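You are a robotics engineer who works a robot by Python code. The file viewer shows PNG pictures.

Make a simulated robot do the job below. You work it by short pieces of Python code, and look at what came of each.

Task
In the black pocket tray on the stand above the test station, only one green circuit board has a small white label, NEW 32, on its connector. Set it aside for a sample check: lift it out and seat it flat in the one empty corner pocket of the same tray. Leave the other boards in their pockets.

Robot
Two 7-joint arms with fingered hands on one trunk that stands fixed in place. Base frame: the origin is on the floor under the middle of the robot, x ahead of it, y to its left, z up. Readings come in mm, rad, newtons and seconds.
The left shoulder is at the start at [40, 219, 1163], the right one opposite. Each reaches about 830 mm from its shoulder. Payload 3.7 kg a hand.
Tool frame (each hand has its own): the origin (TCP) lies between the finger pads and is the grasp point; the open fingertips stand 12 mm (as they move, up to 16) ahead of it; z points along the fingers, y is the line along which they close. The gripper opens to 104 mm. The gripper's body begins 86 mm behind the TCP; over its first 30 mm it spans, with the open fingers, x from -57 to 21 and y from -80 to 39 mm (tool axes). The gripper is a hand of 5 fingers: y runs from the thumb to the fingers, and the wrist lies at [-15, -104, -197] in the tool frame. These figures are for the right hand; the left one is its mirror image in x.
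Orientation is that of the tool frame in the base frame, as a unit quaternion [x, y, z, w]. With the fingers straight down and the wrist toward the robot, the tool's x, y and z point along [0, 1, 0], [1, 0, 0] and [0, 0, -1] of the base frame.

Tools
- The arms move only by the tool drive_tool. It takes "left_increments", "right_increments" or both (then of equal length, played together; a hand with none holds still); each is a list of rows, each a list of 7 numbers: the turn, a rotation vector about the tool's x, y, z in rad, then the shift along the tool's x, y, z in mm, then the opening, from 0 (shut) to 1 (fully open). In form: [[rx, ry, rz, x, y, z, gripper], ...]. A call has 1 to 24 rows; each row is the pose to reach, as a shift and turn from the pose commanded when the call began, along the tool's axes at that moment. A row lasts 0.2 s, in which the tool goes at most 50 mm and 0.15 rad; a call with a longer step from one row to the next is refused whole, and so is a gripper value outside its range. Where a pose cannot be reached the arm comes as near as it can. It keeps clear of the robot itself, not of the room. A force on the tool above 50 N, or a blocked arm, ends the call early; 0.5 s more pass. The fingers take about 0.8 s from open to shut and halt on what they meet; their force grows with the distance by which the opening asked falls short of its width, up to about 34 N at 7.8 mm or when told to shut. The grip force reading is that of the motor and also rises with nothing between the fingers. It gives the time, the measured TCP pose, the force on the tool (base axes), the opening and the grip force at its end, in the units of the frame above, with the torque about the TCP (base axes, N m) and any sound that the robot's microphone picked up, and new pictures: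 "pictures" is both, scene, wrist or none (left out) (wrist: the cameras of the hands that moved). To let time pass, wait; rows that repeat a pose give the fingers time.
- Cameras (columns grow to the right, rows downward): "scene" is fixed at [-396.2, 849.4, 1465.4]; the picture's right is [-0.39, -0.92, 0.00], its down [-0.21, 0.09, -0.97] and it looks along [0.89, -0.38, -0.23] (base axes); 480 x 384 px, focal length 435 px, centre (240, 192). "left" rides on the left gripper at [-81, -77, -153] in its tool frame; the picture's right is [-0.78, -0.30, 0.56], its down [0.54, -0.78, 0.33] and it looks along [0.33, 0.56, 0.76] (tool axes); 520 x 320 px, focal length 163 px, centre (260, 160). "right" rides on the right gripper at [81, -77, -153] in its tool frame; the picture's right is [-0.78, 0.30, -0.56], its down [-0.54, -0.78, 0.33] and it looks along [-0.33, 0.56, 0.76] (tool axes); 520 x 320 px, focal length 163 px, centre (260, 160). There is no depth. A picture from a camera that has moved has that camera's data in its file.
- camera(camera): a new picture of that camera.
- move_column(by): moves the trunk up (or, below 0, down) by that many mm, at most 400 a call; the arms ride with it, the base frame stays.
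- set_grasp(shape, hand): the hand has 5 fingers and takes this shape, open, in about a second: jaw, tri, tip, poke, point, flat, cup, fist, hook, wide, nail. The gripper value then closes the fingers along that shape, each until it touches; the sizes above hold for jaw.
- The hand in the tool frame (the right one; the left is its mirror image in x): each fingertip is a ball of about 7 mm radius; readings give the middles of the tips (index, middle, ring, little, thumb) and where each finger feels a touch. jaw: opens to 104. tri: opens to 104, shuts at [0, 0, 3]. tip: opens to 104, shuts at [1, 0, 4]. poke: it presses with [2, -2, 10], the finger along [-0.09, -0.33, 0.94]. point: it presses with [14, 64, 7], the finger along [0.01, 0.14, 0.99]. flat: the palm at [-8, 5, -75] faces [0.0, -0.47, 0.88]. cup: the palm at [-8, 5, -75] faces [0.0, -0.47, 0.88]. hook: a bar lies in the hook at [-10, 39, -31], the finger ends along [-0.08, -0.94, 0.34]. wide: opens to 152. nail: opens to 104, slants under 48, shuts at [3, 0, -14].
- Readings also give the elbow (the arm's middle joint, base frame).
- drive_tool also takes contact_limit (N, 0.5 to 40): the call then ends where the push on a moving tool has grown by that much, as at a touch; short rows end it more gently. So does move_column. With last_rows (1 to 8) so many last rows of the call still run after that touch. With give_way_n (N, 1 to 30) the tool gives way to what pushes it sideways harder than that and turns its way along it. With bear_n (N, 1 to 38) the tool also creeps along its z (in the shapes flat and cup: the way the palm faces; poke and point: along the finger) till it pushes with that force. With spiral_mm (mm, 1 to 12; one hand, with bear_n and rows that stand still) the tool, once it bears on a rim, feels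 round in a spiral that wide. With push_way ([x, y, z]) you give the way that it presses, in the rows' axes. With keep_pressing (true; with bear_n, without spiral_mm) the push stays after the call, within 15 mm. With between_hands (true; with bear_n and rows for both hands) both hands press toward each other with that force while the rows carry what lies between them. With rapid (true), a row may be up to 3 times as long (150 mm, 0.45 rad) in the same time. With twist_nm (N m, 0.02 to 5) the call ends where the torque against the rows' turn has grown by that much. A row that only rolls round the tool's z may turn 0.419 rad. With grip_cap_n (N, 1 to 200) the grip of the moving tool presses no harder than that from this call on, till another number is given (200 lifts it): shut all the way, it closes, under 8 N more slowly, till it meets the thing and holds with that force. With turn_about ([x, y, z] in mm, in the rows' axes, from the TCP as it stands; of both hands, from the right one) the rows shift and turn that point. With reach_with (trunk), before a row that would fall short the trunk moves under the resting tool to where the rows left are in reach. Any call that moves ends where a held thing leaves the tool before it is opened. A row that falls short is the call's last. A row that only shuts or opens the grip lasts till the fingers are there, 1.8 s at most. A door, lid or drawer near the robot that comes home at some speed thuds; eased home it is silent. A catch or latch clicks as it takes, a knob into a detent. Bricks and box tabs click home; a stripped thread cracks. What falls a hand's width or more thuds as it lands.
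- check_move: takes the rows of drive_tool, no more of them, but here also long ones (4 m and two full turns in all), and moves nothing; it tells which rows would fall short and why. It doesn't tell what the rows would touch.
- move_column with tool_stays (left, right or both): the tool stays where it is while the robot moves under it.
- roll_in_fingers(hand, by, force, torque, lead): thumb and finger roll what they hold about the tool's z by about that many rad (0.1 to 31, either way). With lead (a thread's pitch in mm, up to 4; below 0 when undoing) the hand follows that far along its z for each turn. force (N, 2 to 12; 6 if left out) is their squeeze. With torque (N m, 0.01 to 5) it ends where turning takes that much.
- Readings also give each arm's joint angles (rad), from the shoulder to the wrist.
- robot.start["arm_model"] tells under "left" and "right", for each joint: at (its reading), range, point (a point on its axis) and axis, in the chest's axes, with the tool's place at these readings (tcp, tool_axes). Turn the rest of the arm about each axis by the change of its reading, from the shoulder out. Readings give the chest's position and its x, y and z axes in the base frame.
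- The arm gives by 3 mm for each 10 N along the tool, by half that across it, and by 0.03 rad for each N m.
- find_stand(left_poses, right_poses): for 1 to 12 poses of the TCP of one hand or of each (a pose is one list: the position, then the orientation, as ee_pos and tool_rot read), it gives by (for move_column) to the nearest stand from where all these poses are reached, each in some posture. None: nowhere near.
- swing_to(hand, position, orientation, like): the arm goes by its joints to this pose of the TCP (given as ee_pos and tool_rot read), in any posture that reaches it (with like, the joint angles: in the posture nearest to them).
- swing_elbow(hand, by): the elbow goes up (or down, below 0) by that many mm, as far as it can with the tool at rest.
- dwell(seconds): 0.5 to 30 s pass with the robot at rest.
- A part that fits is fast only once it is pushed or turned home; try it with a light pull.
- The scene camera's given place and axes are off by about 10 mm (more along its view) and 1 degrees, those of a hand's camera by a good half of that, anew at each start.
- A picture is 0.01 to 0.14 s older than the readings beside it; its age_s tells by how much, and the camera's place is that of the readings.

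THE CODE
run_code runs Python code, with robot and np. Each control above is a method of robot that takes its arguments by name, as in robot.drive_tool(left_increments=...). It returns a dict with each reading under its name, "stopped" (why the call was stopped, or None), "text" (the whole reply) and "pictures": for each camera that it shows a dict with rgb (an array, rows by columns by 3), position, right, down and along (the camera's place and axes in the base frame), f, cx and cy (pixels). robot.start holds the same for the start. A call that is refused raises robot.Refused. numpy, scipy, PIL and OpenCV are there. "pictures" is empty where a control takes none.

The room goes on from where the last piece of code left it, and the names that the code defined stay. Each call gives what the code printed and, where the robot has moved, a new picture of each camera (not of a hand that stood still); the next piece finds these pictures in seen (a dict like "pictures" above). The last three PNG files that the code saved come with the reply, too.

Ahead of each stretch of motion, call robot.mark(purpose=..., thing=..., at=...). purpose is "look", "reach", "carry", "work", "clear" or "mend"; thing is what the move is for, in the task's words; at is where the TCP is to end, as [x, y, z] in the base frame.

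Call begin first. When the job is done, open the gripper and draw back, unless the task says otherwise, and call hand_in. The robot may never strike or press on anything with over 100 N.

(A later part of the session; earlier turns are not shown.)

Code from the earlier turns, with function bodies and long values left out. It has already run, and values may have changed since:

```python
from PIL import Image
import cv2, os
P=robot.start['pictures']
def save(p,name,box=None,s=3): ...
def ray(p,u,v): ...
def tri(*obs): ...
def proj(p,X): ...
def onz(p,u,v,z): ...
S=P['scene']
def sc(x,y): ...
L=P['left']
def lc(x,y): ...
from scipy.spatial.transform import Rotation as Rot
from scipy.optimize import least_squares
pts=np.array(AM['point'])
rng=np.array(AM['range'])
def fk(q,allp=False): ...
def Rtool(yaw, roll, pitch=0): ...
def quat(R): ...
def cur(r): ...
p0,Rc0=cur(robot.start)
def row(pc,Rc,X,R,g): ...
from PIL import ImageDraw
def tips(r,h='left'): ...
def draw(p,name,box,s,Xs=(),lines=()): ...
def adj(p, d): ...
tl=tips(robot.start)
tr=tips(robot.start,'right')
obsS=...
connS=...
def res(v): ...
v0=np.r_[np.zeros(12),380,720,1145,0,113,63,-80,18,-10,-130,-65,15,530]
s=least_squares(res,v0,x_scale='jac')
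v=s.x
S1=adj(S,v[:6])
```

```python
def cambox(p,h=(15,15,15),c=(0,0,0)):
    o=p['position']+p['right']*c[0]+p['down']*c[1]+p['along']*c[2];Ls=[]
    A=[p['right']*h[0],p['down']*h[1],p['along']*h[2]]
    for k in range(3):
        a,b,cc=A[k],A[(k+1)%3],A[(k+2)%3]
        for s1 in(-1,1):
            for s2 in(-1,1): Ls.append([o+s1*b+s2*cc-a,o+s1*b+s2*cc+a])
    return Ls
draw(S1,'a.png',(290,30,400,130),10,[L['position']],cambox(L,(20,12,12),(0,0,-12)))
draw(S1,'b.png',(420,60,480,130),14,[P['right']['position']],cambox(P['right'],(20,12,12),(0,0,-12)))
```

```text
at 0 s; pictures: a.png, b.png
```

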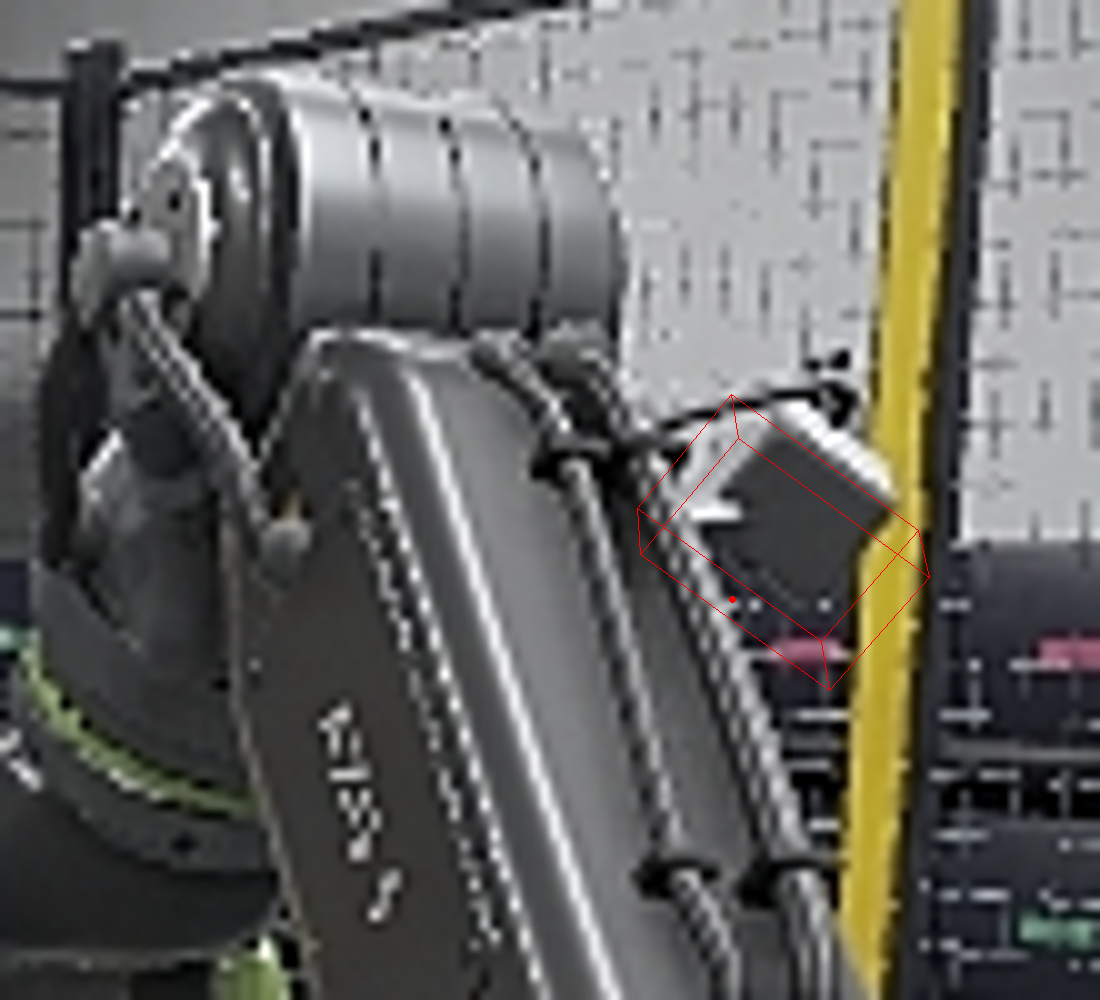

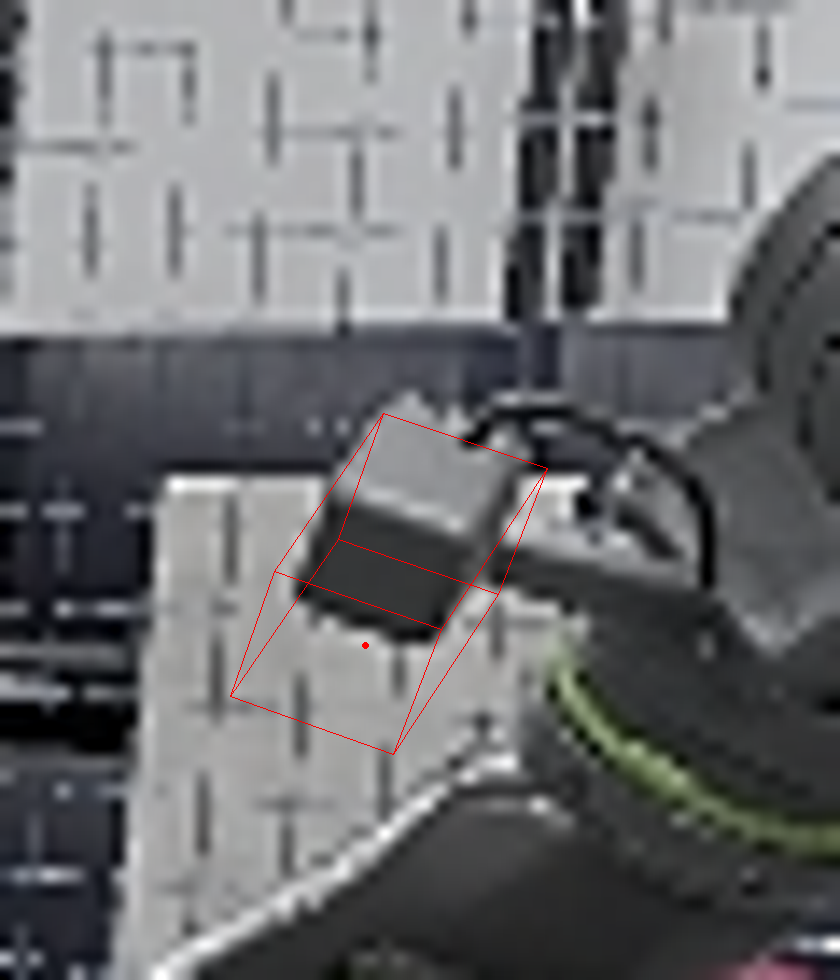

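```python
SH=np.array([40,219,1233.])
X=np.array([508,855,1133.])
for pitch in (0,7,14):
  for yaw in (0,10,20,30,60,70,80,90):
    sg=1 if yaw<54 else -1
    for roll in np.arange(0,80,0.5):
        R=Rtool(yaw,sg*roll,pitch);w=X+R@np.array([15,-104.4,-197.2])
        if np.linalg.norm(w-SH)<605: break
    print(pitch,yaw,sg*roll,'wrist',w.round(),'cam',(X+R@np.array([-87,-87,-167])).round())
```

```text
0 0 55.5 wrist [ 404.  701. 1257.] cam [ 421.  668. 1156.]
0 10 59.0 wrist [ 433.  678. 1247.] cam [ 455.  655. 1144.]
0 20 79.5 wrist [ 475.  640. 1184.] cam [ 488.  656. 1078.]
0 30 79.5 wrist [ 513.  637. 1184.] cam [ 523.  656. 1078.]
0 60 -79.5 wrist [ 286.  863. 1154.] cam [ 336.  854. 1249.]
0 70 -79.5 wrist [ 288.  824. 1154.] cam [ 339.  824. 1249.]
0 80 -79.5 wrist [ 296.  786. 1154.] cam [ 347.  795. 1249.]
0 90 -61.0 wrist [ 328.  751. 1215.] cam [ 404.  768. 1290.]
7 0 50.0 wrist [ 388.  714. 1257.] cam [ 417.  671. 1163.]
7 10 50.5 wrist [ 414.  694. 1256.] cam [ 450.  658. 1161.]
7 20 61.5 wrist [ 455.  659. 1227.] cam [ 491.  648. 1126.]
7 30 79.5 wrist [ 508.  635. 1171.] cam [ 529.  659. 1068.]
7 60 -79.5 wrist [ 285.  861. 1141.] cam [ 329.  842. 1238.]
7 70 -79.5 wrist [ 287.  822. 1141.] cam [ 334.  811. 1238.]
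7 80 -79.5 wrist [ 296.  785. 1141.] cam [ 344.  782. 1238.]
7 90 -47.5 wrist [ 352.  736. 1242.] cam [ 444.  747. 1298.]
14 0 45.5 wrist [ 371.  725. 1252.] cam [ 410.  675. 1165.]
14 10 43.0 wrist [ 393.  709. 1258.] cam [ 441.  663. 1173.]
14 20 45.0 wrist [ 423.  687. 1253.] cam [ 477.  653. 1167.]
14 30 79.5 wrist [ 505.  633. 1157.] cam [ 536.  664. 1058.]
14 60 -79.5 wrist [ 284.  861. 1128.] cam [ 323.  832. 1224.]
14 70 -79.5 wrist [ 287.  822. 1128.] cam [ 330.  800. 1224.]
14 80 -79.5 wrist [ 296.  784. 1128.] cam [ 342.  770. 1224.]
14 90 -35.0 wrist [ 383.  717. 1256.] cam [ 483.  725. 1293.]
at 0 s; pictures: none, as the robot has not moved
```

```python
robot.mark(purpose="reach",thing="green circuit board with the NEW 32 label",at=[508,845,1135])
r=robot.move_column(by=68)
print(r['text'])
r=robot.set_grasp(shape='tip',hand='left')
print(r['text'])
```

```text
time: 1.4
left_ee_pos: [295.6, 447.4, 1385.8]
left_tool_rot: [0.707, 0.707, 0.0, 0.0]
left_force: [0.4, 0.7, 0.2]
left_torque: [0.01, 0.04, 0.0]
left_opening: 103.5
left_gripper_force: 0.0
left_shape: jaw
left_fingertips: [[-5.4, 57.5, 3.3], [11.2, 58.2, 4.0], [27.8, 60.3, 0.2], [42.4, 57.0, -18.8], [0.2, -58.8, 2.1]]
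left_joint angles: [0.466, 2.049, 0.356, 1.602, 2.049, -1.696, 0.19]
left_elbow: [-12.4, 497.9, 1374.5]
right_ee_pos: [360.5, 22.1, 1352.7]
right_tool_rot: [0.707, 0.707, -0.001, -0.001]
right_force: [-0.4, 0.1, -0.2]
right_torque: [-0.02, 0.01, 0.01]
right_opening: 103.6
right_gripper_force: 0.0
right_shape: jaw
right_fingertips: [[6.7, 57.5, 3.1], [-11.3, 59.4, 3.8], [-27.7, 58.6, -0.4], [-43.4, 57.1, -19.5], [0.0, -58.9, 2.2]]
right_joint angles: [2.552, 0.255, -1.573, 1.637, -1.239, 1.63, -1.747]
right_elbow: [213.8, -279.6, 1488.1]
trunk travel left (down, up): [-468.0, 3.0]
chest position: [1.6, 1.9, 1229.5]
chest axes: [[1.0, 0.0, -0.0009], [0.0, 1.0, -0.002], [0.0009, 0.002, 1.0]]
time: 2.3
left_ee_pos: [294.8, 447.8, 1386.4]
left_tool_rot: [0.707, 0.707, 0.0, 0.0]
left_force: [-0.2, -0.3, 0.3]
left_torque: [0.01, 0.04, 0.04]
left_opening: 103.1
left_gripper_force: 0.1
left_shape: tip
left_fingertips: [[-0.8, 58.0, 3.5], [9.6, -2.6, -43.1], [25.2, -7.3, -52.3], [36.8, -8.3, -55.0], [0.2, -58.8, 2.1]]
left_joint angles: [0.466, 2.051, 0.358, 1.6, 2.051, -1.696, 0.19]
left_elbow: [-12.4, 497.9, 1374.5]
right_ee_pos: [361.0, 21.7, 1353.4]
right_tool_rot: [0.707, 0.707, -0.001, 0.0]
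right_force: [0.5, 1.2, -0.1]
right_torque: [-0.02, -0.02, 0.01]
right_opening: 103.6
right_gripper_force: 0.0
right_shape: jaw
right_fingertips: [[6.7, 57.5, 3.1], [-11.3, 59.4, 3.8], [-27.7, 58.6, -0.4], [-43.4, 57.1, -19.5], [0.0, -58.9, 2.2]]
right_joint angles: [2.553, 0.255, -1.573, 1.637, -1.239, 1.632, -1.747]
right_elbow: [214.1, -280.0, 1491.5]
trunk travel left (down, up): [-468.0, 3.0]
chest position: [1.2, 1.8, 1229.5]
chest axes: [[1.0, 0.0, -0.0007], [0.0, 1.0, -0.002], [0.0007, 0.002, 1.0]]
at 2 s; pictures: scene, right, left
```

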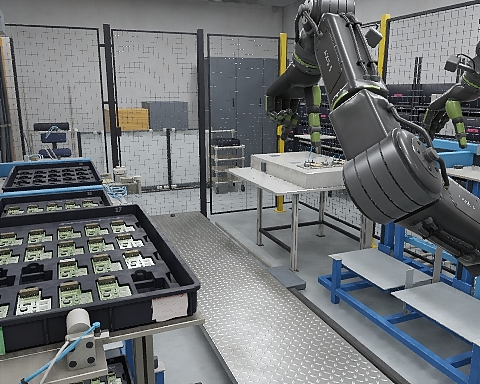

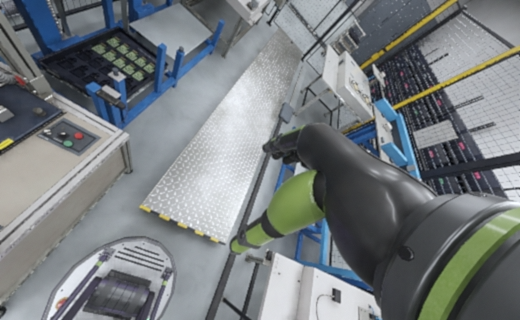

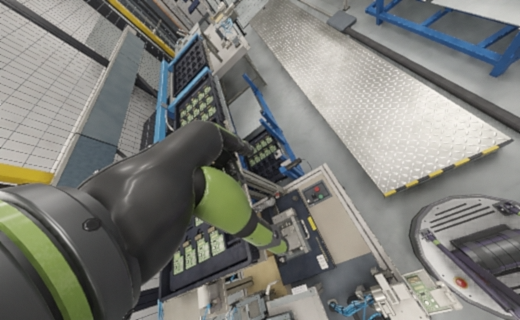

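```python
from scipy.spatial.transform import Slerp
pc,Rc=cur(r)
L2=seen['left']
Rg=Rtool(0,46,7)
WP=[([435,720,1245],Rtool(0,42,6)),([490,820,1185],Rg),([508,845,1135],Rg),([508,845,1165],Rg),([388,716,1165],Rg),([388,716,1135],Rg)]
print(robot.check_move(left_increments=[row(pc,Rc,X,R,0.4) for X,R in WP])['text'])
def ik(X,R,q,chest=np.array([1.2,1.8,1229.5])):
    def f(z):
        p,Rr=fk(z);return np.r_[p+chest-X,300*Rot.from_matrix(Rr@R.T).as_rotvec(),(z-q)*1.0]
    s=least_squares(f,np.clip(q,rng[:,0]+1e-3,rng[:,1]-1e-3),bounds=(rng[:,0],rng[:,1]));return s.x,np.linalg.norm(s.fun[:6])
q=np.array(r['left_joint angles']);a,Ra=pc,Rc
for X,R in WP:
    sl=Slerp([0,1],Rot.from_matrix([Ra,R]))
    for t in np.linspace(0.1,1,10): q,e=ik(a+(np.array(X)-a)*t,sl(t).as_matrix(),q)
    a,Ra=np.array(X,float),R
    print(q.round(2),round(e,2),(fk(q,True)[2][3]+[1,2,1229]).round())
```

```text
every row is in reach
left fingertips at the last pose, as now bent (base frame): [[446.0, 716.0, 1140.0], [381.0, 690.0, 1171.0], [374.0, 695.0, 1188.0], [372.0, 701.0, 1199.0], [330.0, 716.0, 1127.0]]
[ 0.24  1.75  0.07  1.39  1.19 -1.01 -0.33] 0.0 [  46.  530. 1292.]
[-0.71  1.94  0.44  0.78  1.76 -0.5  -0.69] 0.01 [ 135.  511. 1312.]
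[-1.15  2.06  0.52  0.42  2.44 -0.43 -1.14] 0.08 [ 191.  494. 1279.]
[-1.12  2.09  0.52  0.35  2.44 -0.5  -1.17] 0.0 [ 197.  490. 1287.]
[-0.25  2.56 -0.87  1.69  2.39  0.25 -0.48] 0.0 [ 117.  405. 1476.]
[-0.34  2.55 -0.88  1.71  2.44  0.35 -0.5 ] 0.0 [ 138.  409. 1465.]
at 2 s; pictures: scene
```

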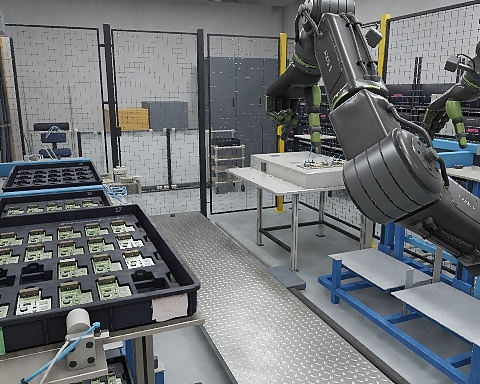

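```python
CMD={'p':np.array([294.4,447.0,1385.8]),'R':Rtool(0,0,0),'g':1.0}
LOG=[]
def go(X,R=None,g=None,n=10,ease=True,via=None,hold=0,**kw):
    a,Ra,ga=CMD['p'],CMD['R'],CMD['g']
    X=np.array(X,float);R=Ra if R is None else R;g=ga if g is None else g
    sl=Slerp([0,1],Rot.from_matrix([Ra,R]));rows=[]
    for k in range(1,n+1):
        t=k/n
        if ease: t=0.5*t+0.5*(3*t*t-2*t**3) if ease==0.5 else 3*t*t-2*t**3
        p=a+(X-a)*t if via is None else (1-t)**2*a+2*t*(1-t)*np.array(via,float)+t*t*X
        rows.append(row(a,Ra,p,sl(t).as_matrix(),ga+(g-ga)*t))
    rows+=[rows[-1]]*hold
    r=robot.drive_tool(left_increments=[[float(x) for x in w] for w in rows],**kw)
    if r['stopped']:
        CMD['p'],CMD['R']=cur(r)
    else: CMD['p'],CMD['R']=X,R
    CMD['g']=g
    LOG.append(r);show(r);return r
def show(r):
    print('stopped:',r['stopped'])
    print('\n'.join(l for l in r['text'].split('\n') if not l.startswith('right_') and not l.startswith('chest axes')))
    p,R=cur(r);print('err',(p-CMD['p']).round(1),np.degrees(Rot.from_matrix(R@CMD['R'].T).as_rotvec()).round(2),'tips',tips(r)[[0,4]].round(1).tolist())
robot.mark(purpose="reach",thing="green circuit board with the NEW 32 label",at=[435,720,1245])
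r1=go([435,720,1245],Rtool(0,42,6),0.4,n=13,pictures='both')
L3=r1['pictures']['left'];S3=r1['pictures']['scene']
save(L3,'a.png',None,3)
```

```text
stopped: None
time: 6.0
left_ee_pos: [437.5, 720.3, 1248.4]
left_tool_rot: [0.647, 0.672, 0.286, -0.219]
left_force: [0.0, 0.8, -0.6]
left_torque: [0.03, 0.01, 0.01]
left_opening: 40.4
left_gripper_force: 0.1
left_shape: tip
left_fingertips: [[0.6, 28.1, 4.3], [8.8, -4.4, -47.2], [24.9, -7.4, -56.6], [35.3, -8.0, -61.7], [-0.1, -28.8, 3.6]]
left_joint angles: [0.197, 1.772, 0.103, 1.388, 1.201, -1.012, -0.321]
left_elbow: [47.6, 532.4, 1298.5]
left joints allow a turn about the tool's z of: [1.047, -2.967]
trunk travel left (down, up): [-468.0, 3.0]
chest position: [0.5, 3.0, 1229.6]
err [2.5 0.3 3.4] [-0.1   0.2  -0.06] tips [[465.7, 723.6, 1248.5], [409.1, 722.7, 1242.8]]
at 6 s; pictures: scene, left, a.png
```

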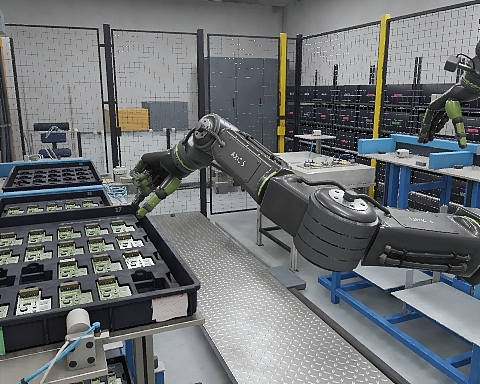

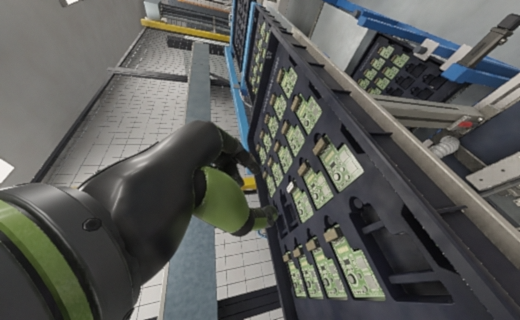

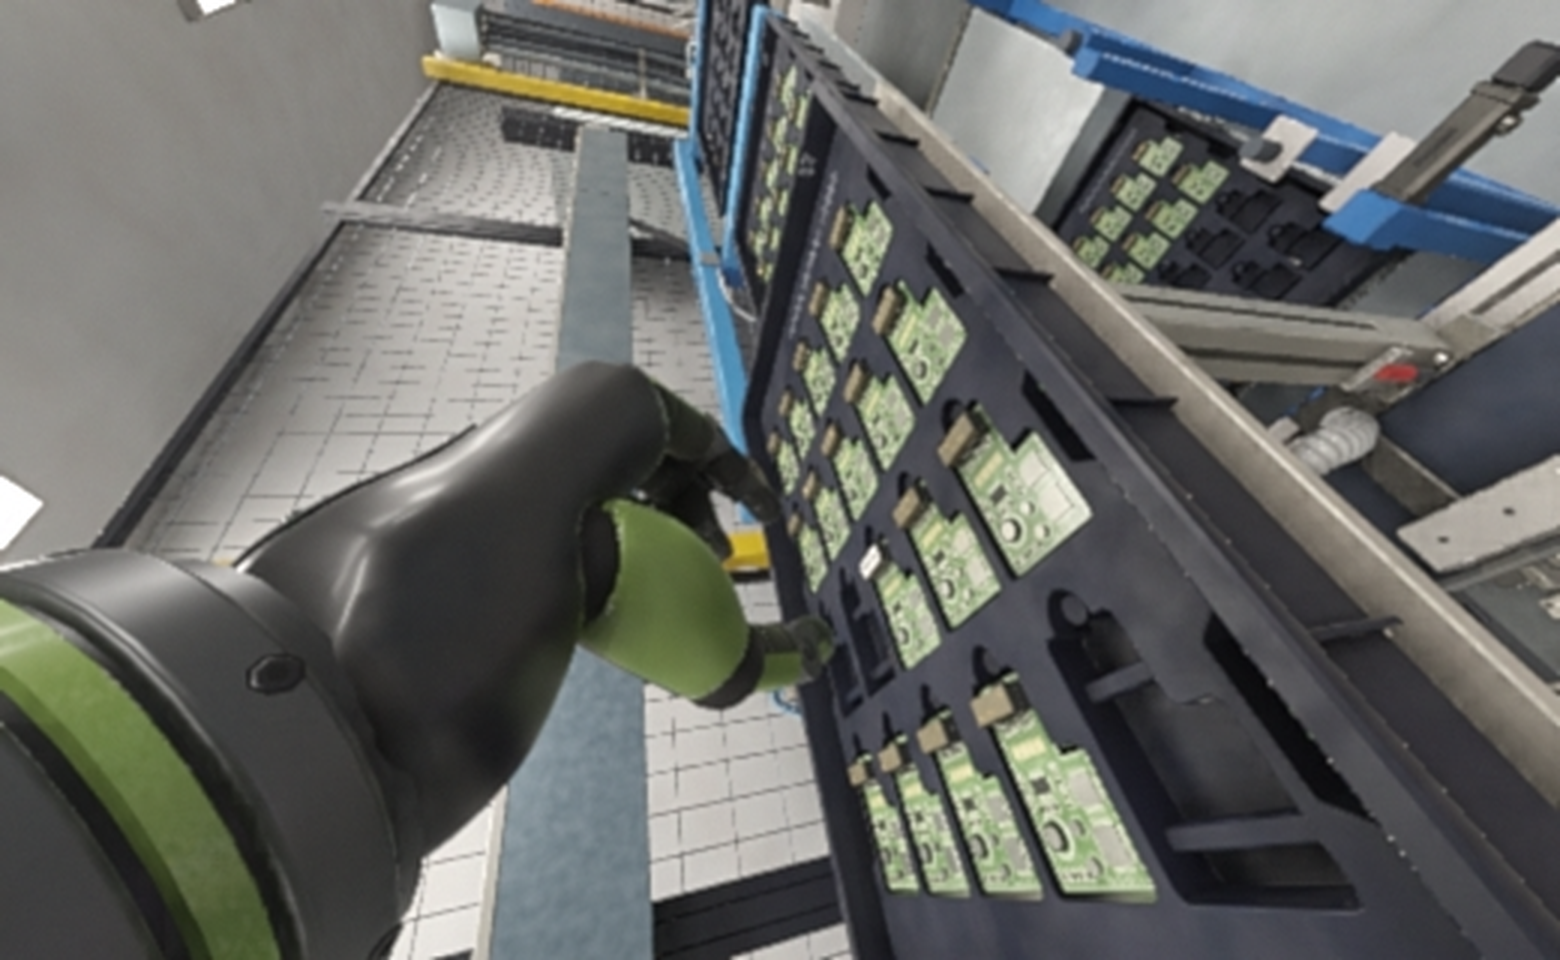

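```python
c=robot.camera(camera='left');print(c.keys());print(c['text'])
L3b=c['pictures']['left'];print(L3b['position'],L3['position'],seen['left']['position'],L3b['along'],L3['along'])
c=robot.camera(camera='scene');S3=c['pictures']['scene']
def crop(p,name,box,s,gamma=1.0,Xs=(),lines=(),grid=10):
    a=(255*(p['rgb']/255.)**gamma).astype(np.uint8)
    im=Image.fromarray(a).crop(box);im=im.resize((im.width*s,im.height*s),Image.BICUBIC);d=ImageDraw.Draw(im)
    f=lambda X:tuple((proj(p,X)-box[:2])*s)
    for X in Xs:
        u,v=f(X);d.ellipse((u-2,v-2,u+2,v+2),fill='red')
    for Ln in lines: d.line([f(X) for X in Ln],fill='red',width=1)
    im.save(name)
crop(L3b,'a.png',(310,180,470,320),10,0.6)
crop(L3b,'b.png',(270,110,380,235),12,0.7)
crop(S3,'c.png',(100,140,220,240),10,0.7,Xs=[])
```

```text
dict_keys(['stopped', 'text', 'taken', 'pictures'])
taken
[ 355.9  557.6 1298.6] [ 355.9  557.6 1298.6] [ 355.9  557.6 1298.6] [ 0.5863  0.7591 -0.2828] [ 0.5863  0.7591 -0.2828]
at 6 s; pictures: a.png, b.png, c.png
```

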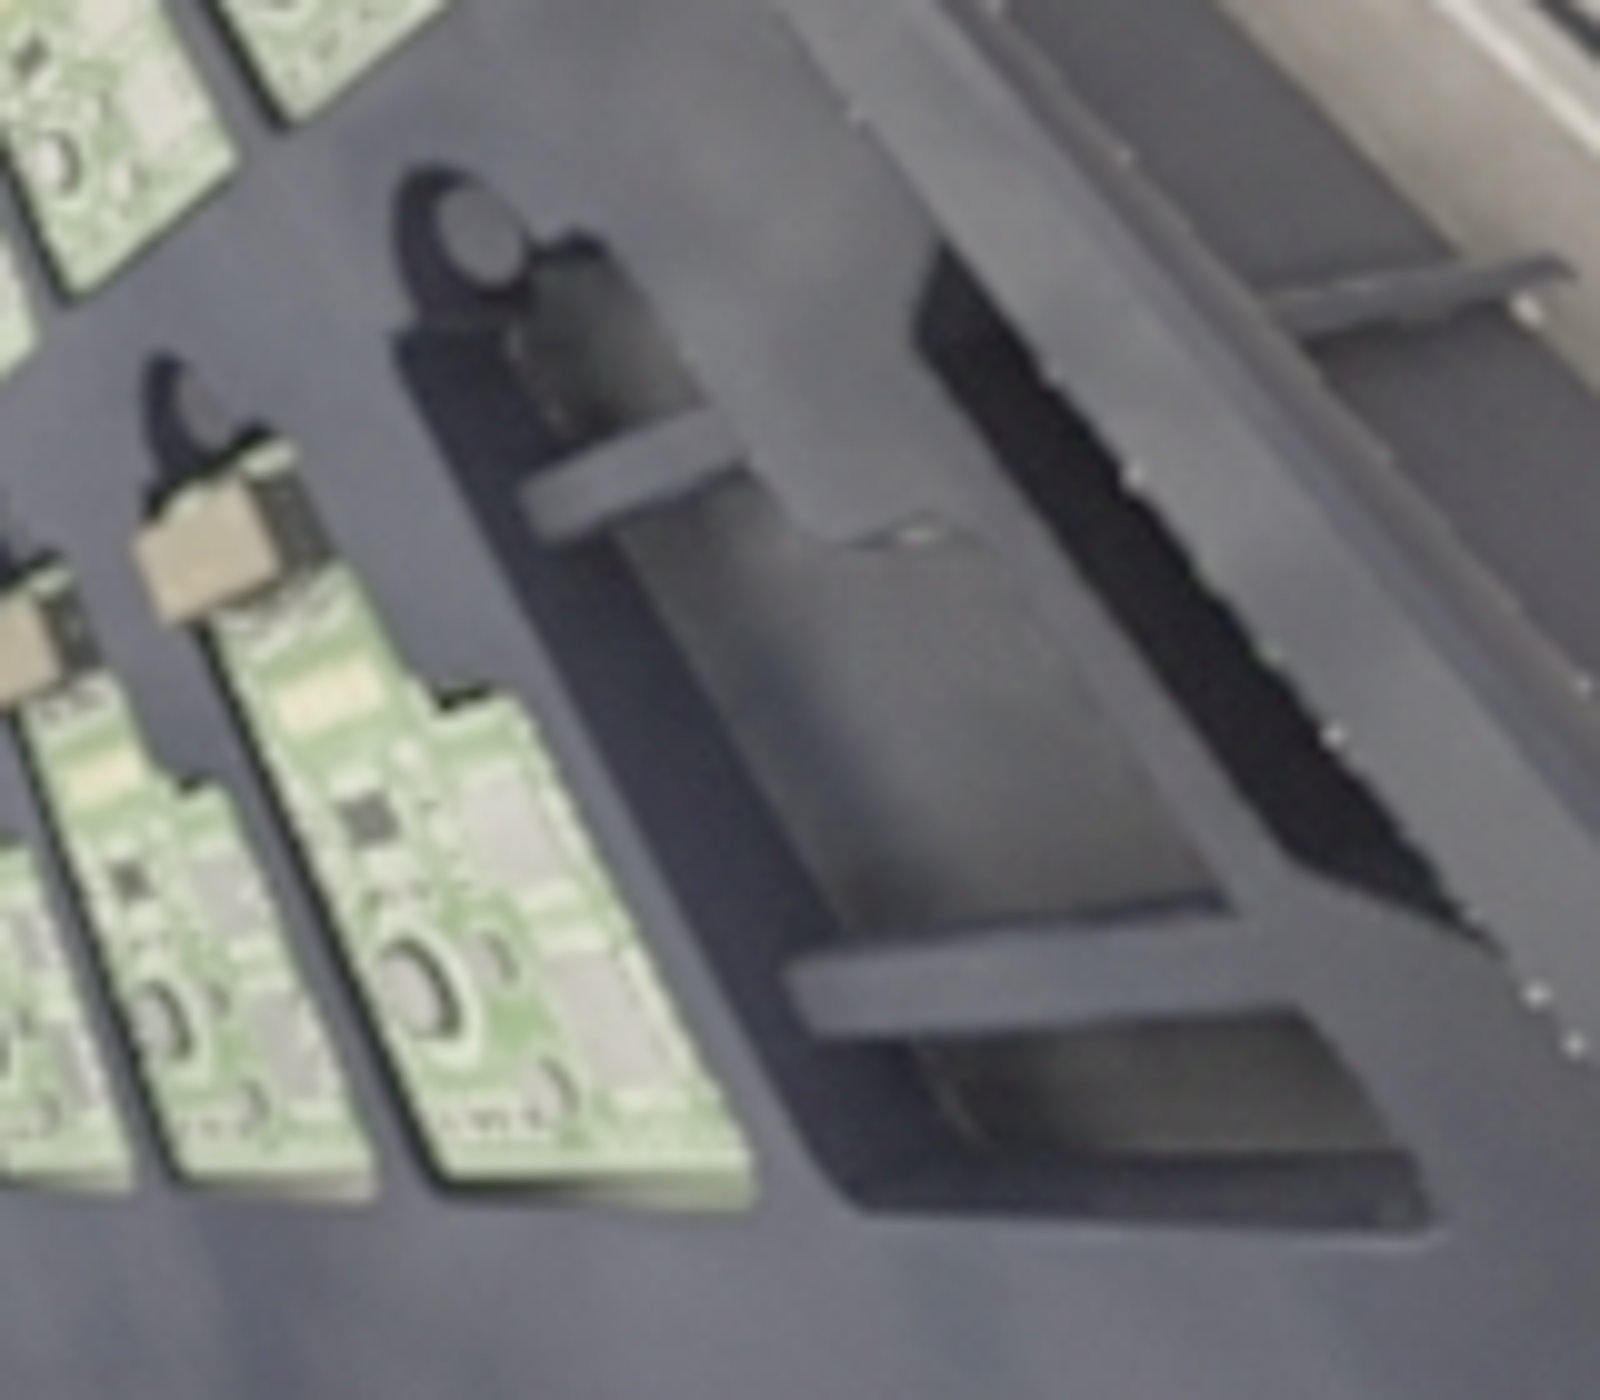

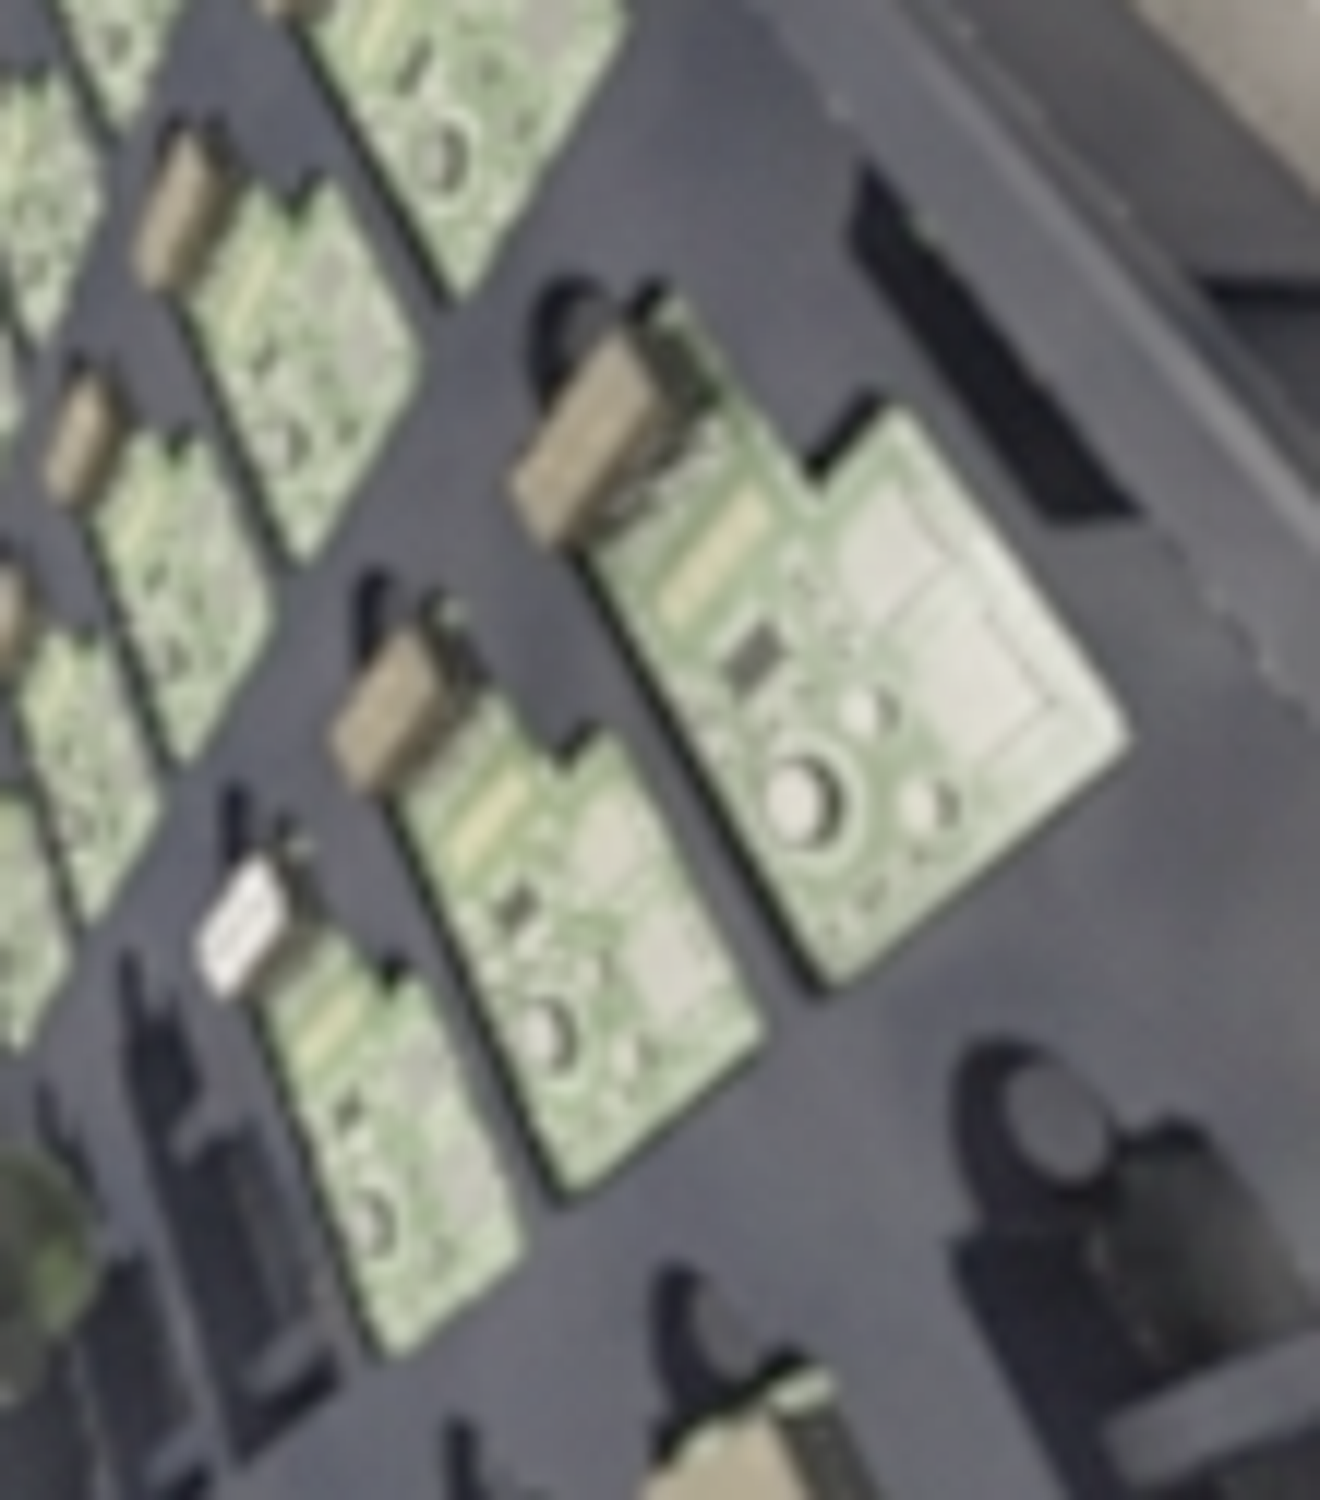

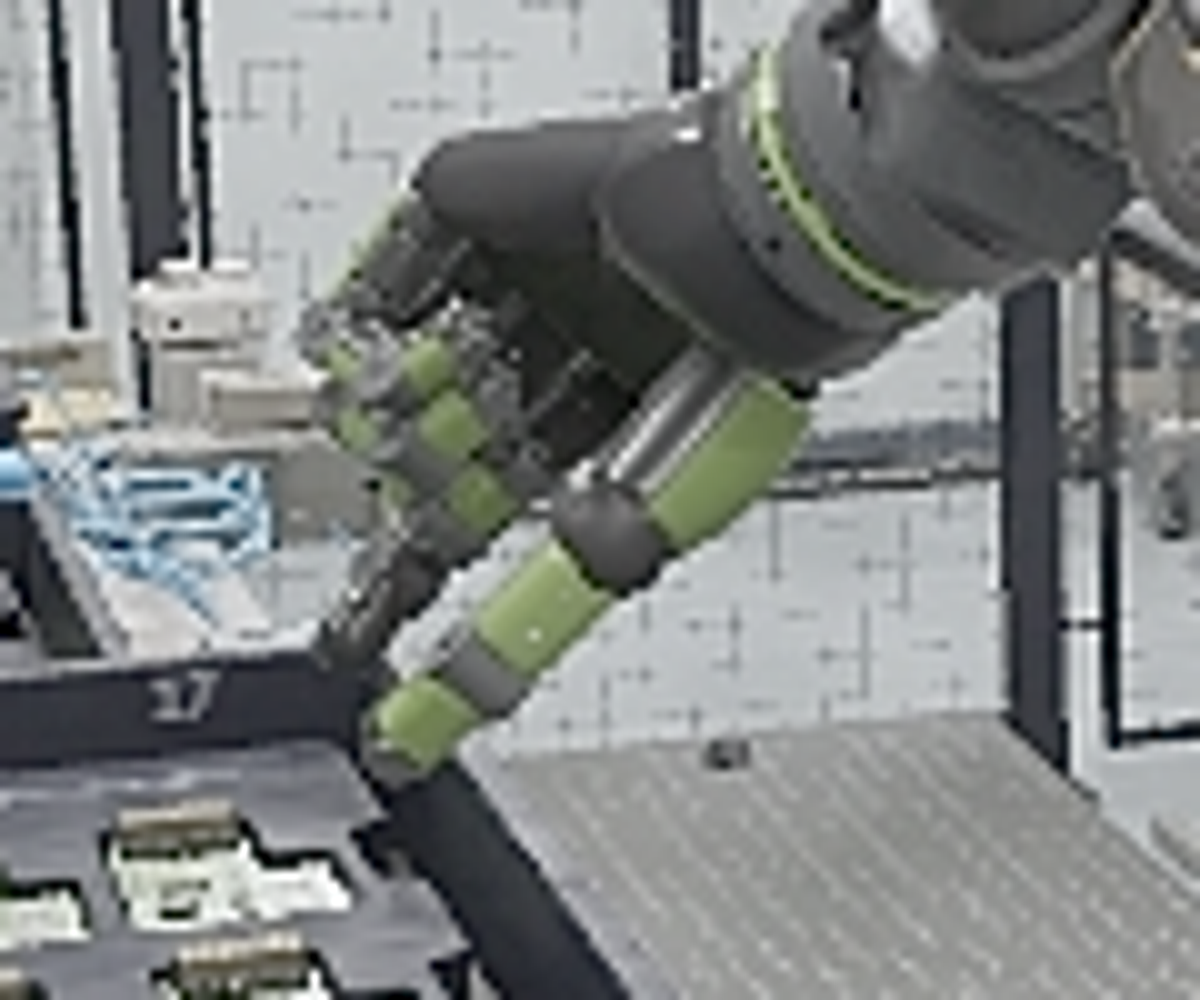

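```python
A_=lambda x,y:(310+x/10,180+y/10);B_=lambda x,y:(270+x/12,110+y/12)
def adjh(p,d):
    M=np.array([p['right'],p['down'],p['along']]).T
    return adj(p,np.r_[M@d[:3],M@d[3:6]])
names='x0 y0 z0 yaw tx ty px py cw cl ch bx byl byr bsx bfx bfy rx ry rz rl'.split()
init=dict(x0=388,y0=726,z0=1134,yaw=0,tx=0,ty=0,px=120,py=65,cw=14,cl=28,ch=10,bx=-78,byl=17,byr=-33,bsx=-25,bfx=9,bfy=-17,rx=-132,ry=-68,rz=20,rl=570)
def feat(m,k):
    return {'C':(0,0,0),'FR':(m['cw']/2,-m['cl']/2,0),'NR':(-m['cw']/2,-m['cl']/2,0),'NL':(-m['cw']/2,m['cl']/2,0),'FL':(m['cw']/2,m['cl']/2,0),
     'bNR':(-m['cw']/2,-m['cl']/2,-m['ch']),'BNL':(m['bx'],m['byl'],-m['ch']),'BNR':(m['bx'],m['byr'],-m['ch']),'BS':(m['bsx'],m['byr'],-m['ch']),'BF':(m['bfx'],m['bfy'],-m['ch']),
     'RIM':(m['rx'],m['ry'],m['rz']),'RIM2':(m['rx']+m['rl'],m['ry'],m['rz'])}[k]
def GG(m,i,j,o=(0,0,0)):
    if isinstance(o,str): o=feat(m,o)
    return np.array([m['x0'],m['y0'],m['z0']])+Rot.from_rotvec([m['tx'],m['ty'],m['yaw']]).apply(np.array([(i-1)*m['px'],(j-1)*m['py'],0])+o)
HO=[]  # (picture,i,j,feature,uv,sigma)
for k,xy in dict(FR=(240,478),NR=(282,563),NL=(168,622),FL=(133,548),BNL=(445,1177),BNR=(750,1165),BS=(520,697),BF=(292,443),bNR=(335,563)).items(): HO.append((L3b,1,2,k,A_(*xy),0.6))
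for k,xy in dict(BNL=(180,1168),BNR=(375,1160),BS=(218,790)).items(): HO.append((L3b,1,3,k,A_(*xy),0.6))
for k,xy in dict(FR=(622,335),NR=(662,395),NL=(550,550),FL=(510,485),BNL=(835,985),BNR=(1130,740),BS=(900,405),BF=(677,295),bNR=(708,405)).items(): HO.append((L3b,2,1,k,B_(*xy),0.6))
for k,xy in dict(FR=(410,632),NR=(442,690),NL=(365,790),FL=(330,735),BNL=(575,1195),BNR=(765,1030),BS=(610,738)).items(): HO.append((L3b,2,2,k,B_(*xy),0.6))
for k,xy in dict(C=(241,929),BNL=(397,1360),BNR=(525,1255),BS=(412,980)).items(): HO.append((L3b,2,3,k,B_(*xy),0.6))
HO+=[(L3b,3,2,'C',B_(178,210),.6),(L3b,3,3,'C',B_(80,440),.6),(L3b,3,2,'BNL',B_(305,565),.6),(L3b,3,1,'BNL',B_(460,300),.6),(L3b,3,3,'BNL',B_(187,765),.6),(L3b,3,1,'C',(885/3,310/3),.8),(L3b,4,1,'C',(840/3,229/3),.8),(L3b,1,5,'C',(860/3,770/3),.8),(L3b,1,4,'C',(891/3,757/3),.8)]
HO+=[(L,1,2,'C',lc(577,352),.5),(L,1,1,'RIM',lc(908,690),1.5),(L,1,2,'BNR',lc(697,560),.8),(L,1,3,'BNR',lc(553,636),.8)]
for j,xy in ((2,(588,617)),(3,(452,688)),(4,(335,747)),(5,(222,800))): HO.append((L,1,j,'BNL',lc(*xy),.5))
obsS.append((tips(r1)[4],(100+402/10,140+755/10)))
HT=[(L,tl[4],(200+560/7,110+955/7),2)]
def res(v):
    m=dict(zip(names,v[12:]));Sx=adj(S,v[:6]);r=[]
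    for X,uv in obsS: r+=list((proj(Sx,X)-uv)/0.7)
    for (i,j),uv in connS.items(): r+=list((proj(Sx,GG(m,i,j))-uv)/0.5)
    r+=list((proj(Sx,GG(m,1,1,'RIM'))-(197,283))/1.5)+list((proj(Sx,GG(m,1,1,'RIM2'))-(137,205.5))/1)
    cache={}
    for p,i,j,k,uv,sg in HO:
        if id(p) not in cache: cache[id(p)]=adjh(p,v[6:12])
        r+=list((proj(cache[id(p)],GG(m,i,j,k))-uv)/sg)
    for p,X,uv,sg in HT: r+=list((proj(adjh(p,v[6:12]),X)-uv)/sg)
    r+=list(v[:3]/0.012)+list(v[3:6]/8)+list(v[6:9]/0.007)+list(v[9:12]/4)+[m['tx']/0.003,m['ty']/0.003]
    return np.array(r)
def fit():
    global v,m,S1
    s=least_squares(res,np.r_[np.zeros(12),[init[k] for k in names]],x_scale='jac');v=s.x;m=dict(zip(names,v[12:]));S1=adj(S,v[:6])
    sd=np.sqrt(np.diag(np.linalg.inv(s.jac.T@s.jac)))
    print('cost',round(s.cost,1),len(s.fun),'max',np.abs(s.fun).max().round(1));print(v[:12].round(4))
    print({k:(round(float(m[k]),3),round(float(e),3)) for k,e in zip(names,sd[12:])})
    print('label',GG(m,2,3).round(1),'dest',GG(m,1,1).round(1));return s
s=fit()
def top(p,z,name,xr,yr,s=6,gamma=0.6,grid=10,lines=()):
    # picture: up = +x, left = +y
    xs=np.arange(xr[1],xr[0],-1/s);ys=np.arange(yr[1],yr[0],-1/s);YY,XX=np.meshgrid(ys,xs)
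    D=np.stack([XX,YY,np.full_like(XX,z)],-1)-p['position'];zz=D@p['along']
    U=p['cx']+p['f']*(D@p['right'])/zz-0.5;V=p['cy']+p['f']*(D@p['down'])/zz-0.5
    a=cv2.remap((255*(p['rgb']/255.)**gamma).astype(np.uint8),U.astype('f4'),V.astype('f4'),cv2.INTER_CUBIC)
    im=Image.fromarray(a);d=ImageDraw.Draw(im)
    for x in range(int(xr[0]//grid+1)*grid,int(xr[1]),grid):
        d.text((2,(xr[1]-x)*s-5),str(x),fill='yellow')
        for y in range(int(yr[0]//grid+1)*grid,int(yr[1]),grid):
            u,w=(yr[1]-y)*s,(xr[1]-x)*s;d.ellipse((u-1,w-1,u+1,w+1),fill='yellow')
    for y in range(int(yr[0]//grid+1)*grid,int(yr[1]),grid): d.text(((yr[1]-y)*s-8,2),str(y),fill='yellow')
    for Ln in lines: d.line([((yr[1]-q[1])*s,(xr[1]-q[0])*s) for q in Ln],fill='red')
    im.save(name)
top(adjh(L3b,v[6:12]),m['z0']-m['ch'],'a.png',(290,550),(660,890),5)
```

```text
cost 44.5 162 max 2.8
[ 4.0000e-04 -4.2000e-03  8.3000e-03 -2.3753e+00  4.3964e+00  6.1771e+00
  1.0000e-02  8.7000e-03 -2.6000e-03 -2.6784e+00  3.6367e+00  3.9522e+00]
{'x0': (391.063, 1.589), 'y0': (727.949, 1.174), 'z0': (1132.169, 1.332), 'yaw': (-0.003, 0.003), 'tx': (0.002, 0.002), 'ty': (0.001, 0.002), 'px': (118.773, 0.893), 'py': (65.15, 0.352), 'cw': (11.909, 0.543), 'cl': (29.734, 0.782), 'ch': (8.691, 0.619), 'bx': (-73.774, 0.602), 'byl': (16.433, 0.843), 'byr': (-34.353, 0.71), 'bsx': (-27.952, 0.523), 'bfx': (9.097, 0.762), 'bfy': (-18.006, 1.026), 'rx': (-132.56, 2.756), 'ry': (-68.536, 1.926), 'rz': (20.499, 2.376), 'rl': (568.137, 12.832)}
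label [ 510.2  857.9 1132.3] dest [ 391.1  727.9 1132.2]
at 6 s; pictures: a.png
```

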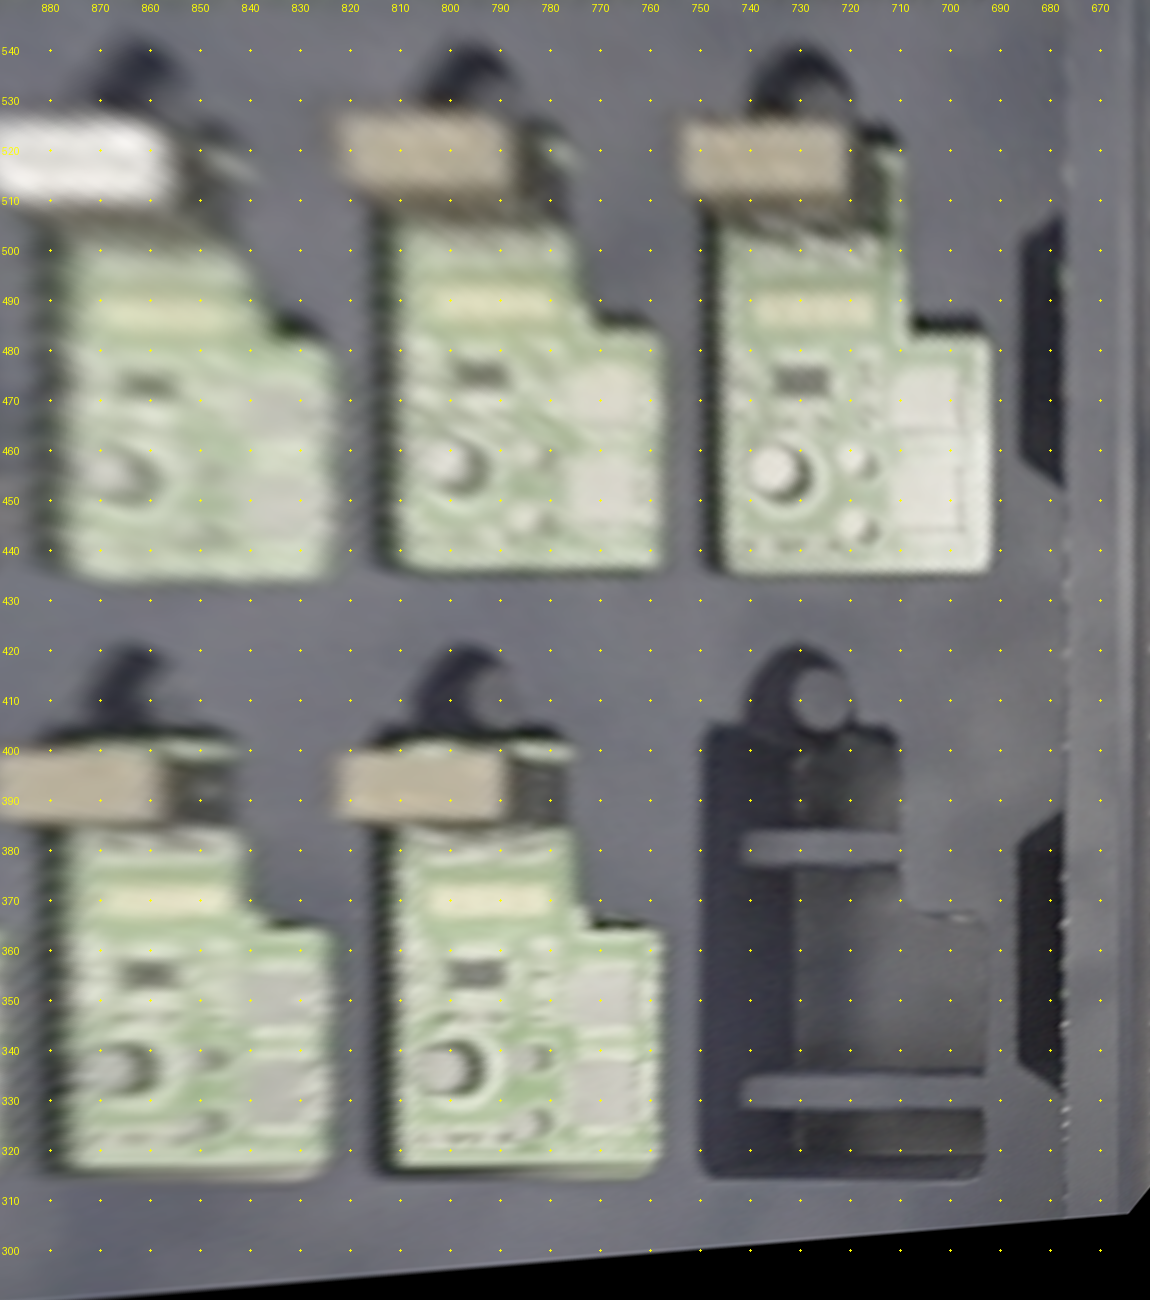

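```python
SH=np.array(r1['chest position'])+pts[1]
Cc=GG(m,2,3)
Mc=np.array([[-0.78,-0.30,0.56],[0.54,-0.78,0.33],[0.33,0.56,0.76]]).T
corn=np.array([[a,b,c_] for a in(-13,13) for b in(-13,13) for c_ in(-31,-5)])@Mc.T+[-81,-77,-153]
for dy in(-7,-10):
 for yaw in (0,5):
  for pitch in (3,5,7,9):
    for roll in np.arange(30,80,0.25):
        R=Rtool(yaw,roll,pitch);X=Cc+[0,dy,0]-4*R[:,2];X[2]=1123.5+7.5+13*np.sin(np.radians(pitch))-4*R[2,2]
        w=X+R@np.array([15,-104.4,-197.2])
        if np.linalg.norm(w-SH)<606.5: break
    cc=X+corn@R.T;k=cc[:,2].argmin()
    print(dy,yaw,pitch,roll,X.round(1),'low corner',cc[k].round(),'ymin',cc[:,1].min().round())
```

```text
-7 0 3 49.75 [ 510.1  847.9 1134.3] low corner [ 435.  666. 1154.] ymin 645.0
-7 0 5 48.25 [ 510.   847.9 1134.8] low corner [ 434.  667. 1156.] ymin 646.0
-7 0 7 46.75 [ 509.9  848.  1135.3] low corner [ 433.  668. 1159.] ymin 647.0
-7 0 9 45.5 [ 509.8  848.1 1135.8] low corner [ 431.  668. 1160.] ymin 648.0
-7 5 3 50.0 [ 510.3  847.9 1134.2] low corner [ 452.  660. 1153.] ymin 638.0
-7 5 5 48.0 [ 510.2  847.9 1134.8] low corner [ 451.  661. 1157.] ymin 639.0
-7 5 7 46.25 [ 510.1  848.  1135.3] low corner [ 449.  662. 1160.] ymin 640.0
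-7 5 9 44.5 [ 510.   848.1 1135.9] low corner [ 447.  663. 1164.] ymin 642.0
-10 0 3 48.5 [ 510.1  844.9 1134.3] low corner [ 435.  664. 1158.] ymin 643.0
-10 0 5 47.0 [ 510.   845.  1134.9] low corner [ 434.  664. 1160.] ymin 644.0
-10 0 7 45.5 [ 509.8  845.1 1135.4] low corner [ 432.  665. 1163.] ymin 645.0
-10 0 9 44.25 [ 509.7  845.1 1135.9] low corner [ 431.  666. 1164.] ymin 646.0
-10 5 3 48.75 [ 510.3  844.9 1134.3] low corner [ 452.  658. 1157.] ymin 636.0
-10 5 5 46.75 [ 510.2  845.  1134.9] low corner [ 450.  659. 1161.] ymin 637.0
-10 5 7 45.0 [ 510.1  845.1 1135.4] low corner [ 448.  660. 1164.] ymin 638.0
-10 5 9 43.25 [ 510.   845.2 1135.9] low corner [ 446.  661. 1168.] ymin 640.0
at 6 s; pictures: none, as the robot has not moved
```

```python
Rg=Rtool(0,46.5,7)
CMD['p']=cur(r1)[0]-[0.5,0,0.5]
H=np.array([508,842,1160.])
print(robot.check_move(left_increments=[row(CMD['p'],CMD['R'],H,Rg,0.25),row(CMD['p'],CMD['R'],[510,847,1135],Rg,0.25)])['text'])
robot.mark(purpose="reach",thing="green circuit board with the NEW 32 label",at=H.tolist())
r2=go(H,Rg,0.25,n=10,via=[485,800,1215],pictures='both')
L4=robot.camera(camera='left')['pictures']['left'];S4=robot.camera(camera='scene')['pictures']['scene']
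def connlines(i,j,mm=None):
    mm=mm or m
    t=[GG(mm,i,j,k) for k in('FR','NR','NL','FL','FR')]
    return [t]+[[q,q-[0,0,mm['ch']]] for q in t[:4]]
L4a=adjh(L4,v[6:12])
crop(L4a,'a.png',(220,130,340,250),10,0.7,Xs=tips(r2)[[0,4]],lines=connlines(2,3)+connlines(2,2))
crop(adj(S4,v[:6]),'b.png',(30,190,190,300),8,0.7,Xs=tips(r2)[[0,4]],lines=connlines(2,3))
save(L4,'c.png',None,3)
```

```text
every row is in reach
left fingertips at the last pose, as now bent (base frame): [[536.0, 849.0, 1134.0], [500.0, 819.0, 1171.0], [495.0, 823.0, 1189.0], [492.0, 826.0, 1200.0], [480.0, 849.0, 1128.0]]
stopped: None
time: 8.9
left_ee_pos: [506.2, 841.6, 1158.0]
left_tool_rot: [0.633, 0.665, 0.316, -0.238]
left_force: [-1.0, -1.1, 0.0]
left_torque: [0.01, -0.02, 0.01]
left_opening: 26.2
left_gripper_force: 0.0
left_shape: tip
left_fingertips: [[0.1, 21.1, 4.6], [7.7, -3.8, -47.4], [25.1, -6.5, -54.9], [35.3, -8.0, -61.7], [0.5, -21.1, 3.4]]
left_joint angles: [-1.028, 2.005, 0.648, 0.532, 2.035, -0.476, -0.944]
left_elbow: [170.1, 503.9, 1290.1]
left joints allow a turn about the tool's z of: [0.0, 0.0]
trunk travel left (down, up): [-468.0, 3.0]
chest position: [1.6, 2.8, 1228.7]
err [-1.8 -0.4 -2. ] [-0.27  0.16 -0.13] tips [[527.5, 845.0, 1157.4], [485.5, 844.4, 1153.5]]
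at 9 s; pictures: scene, left, a.png, b.png, c.png
```

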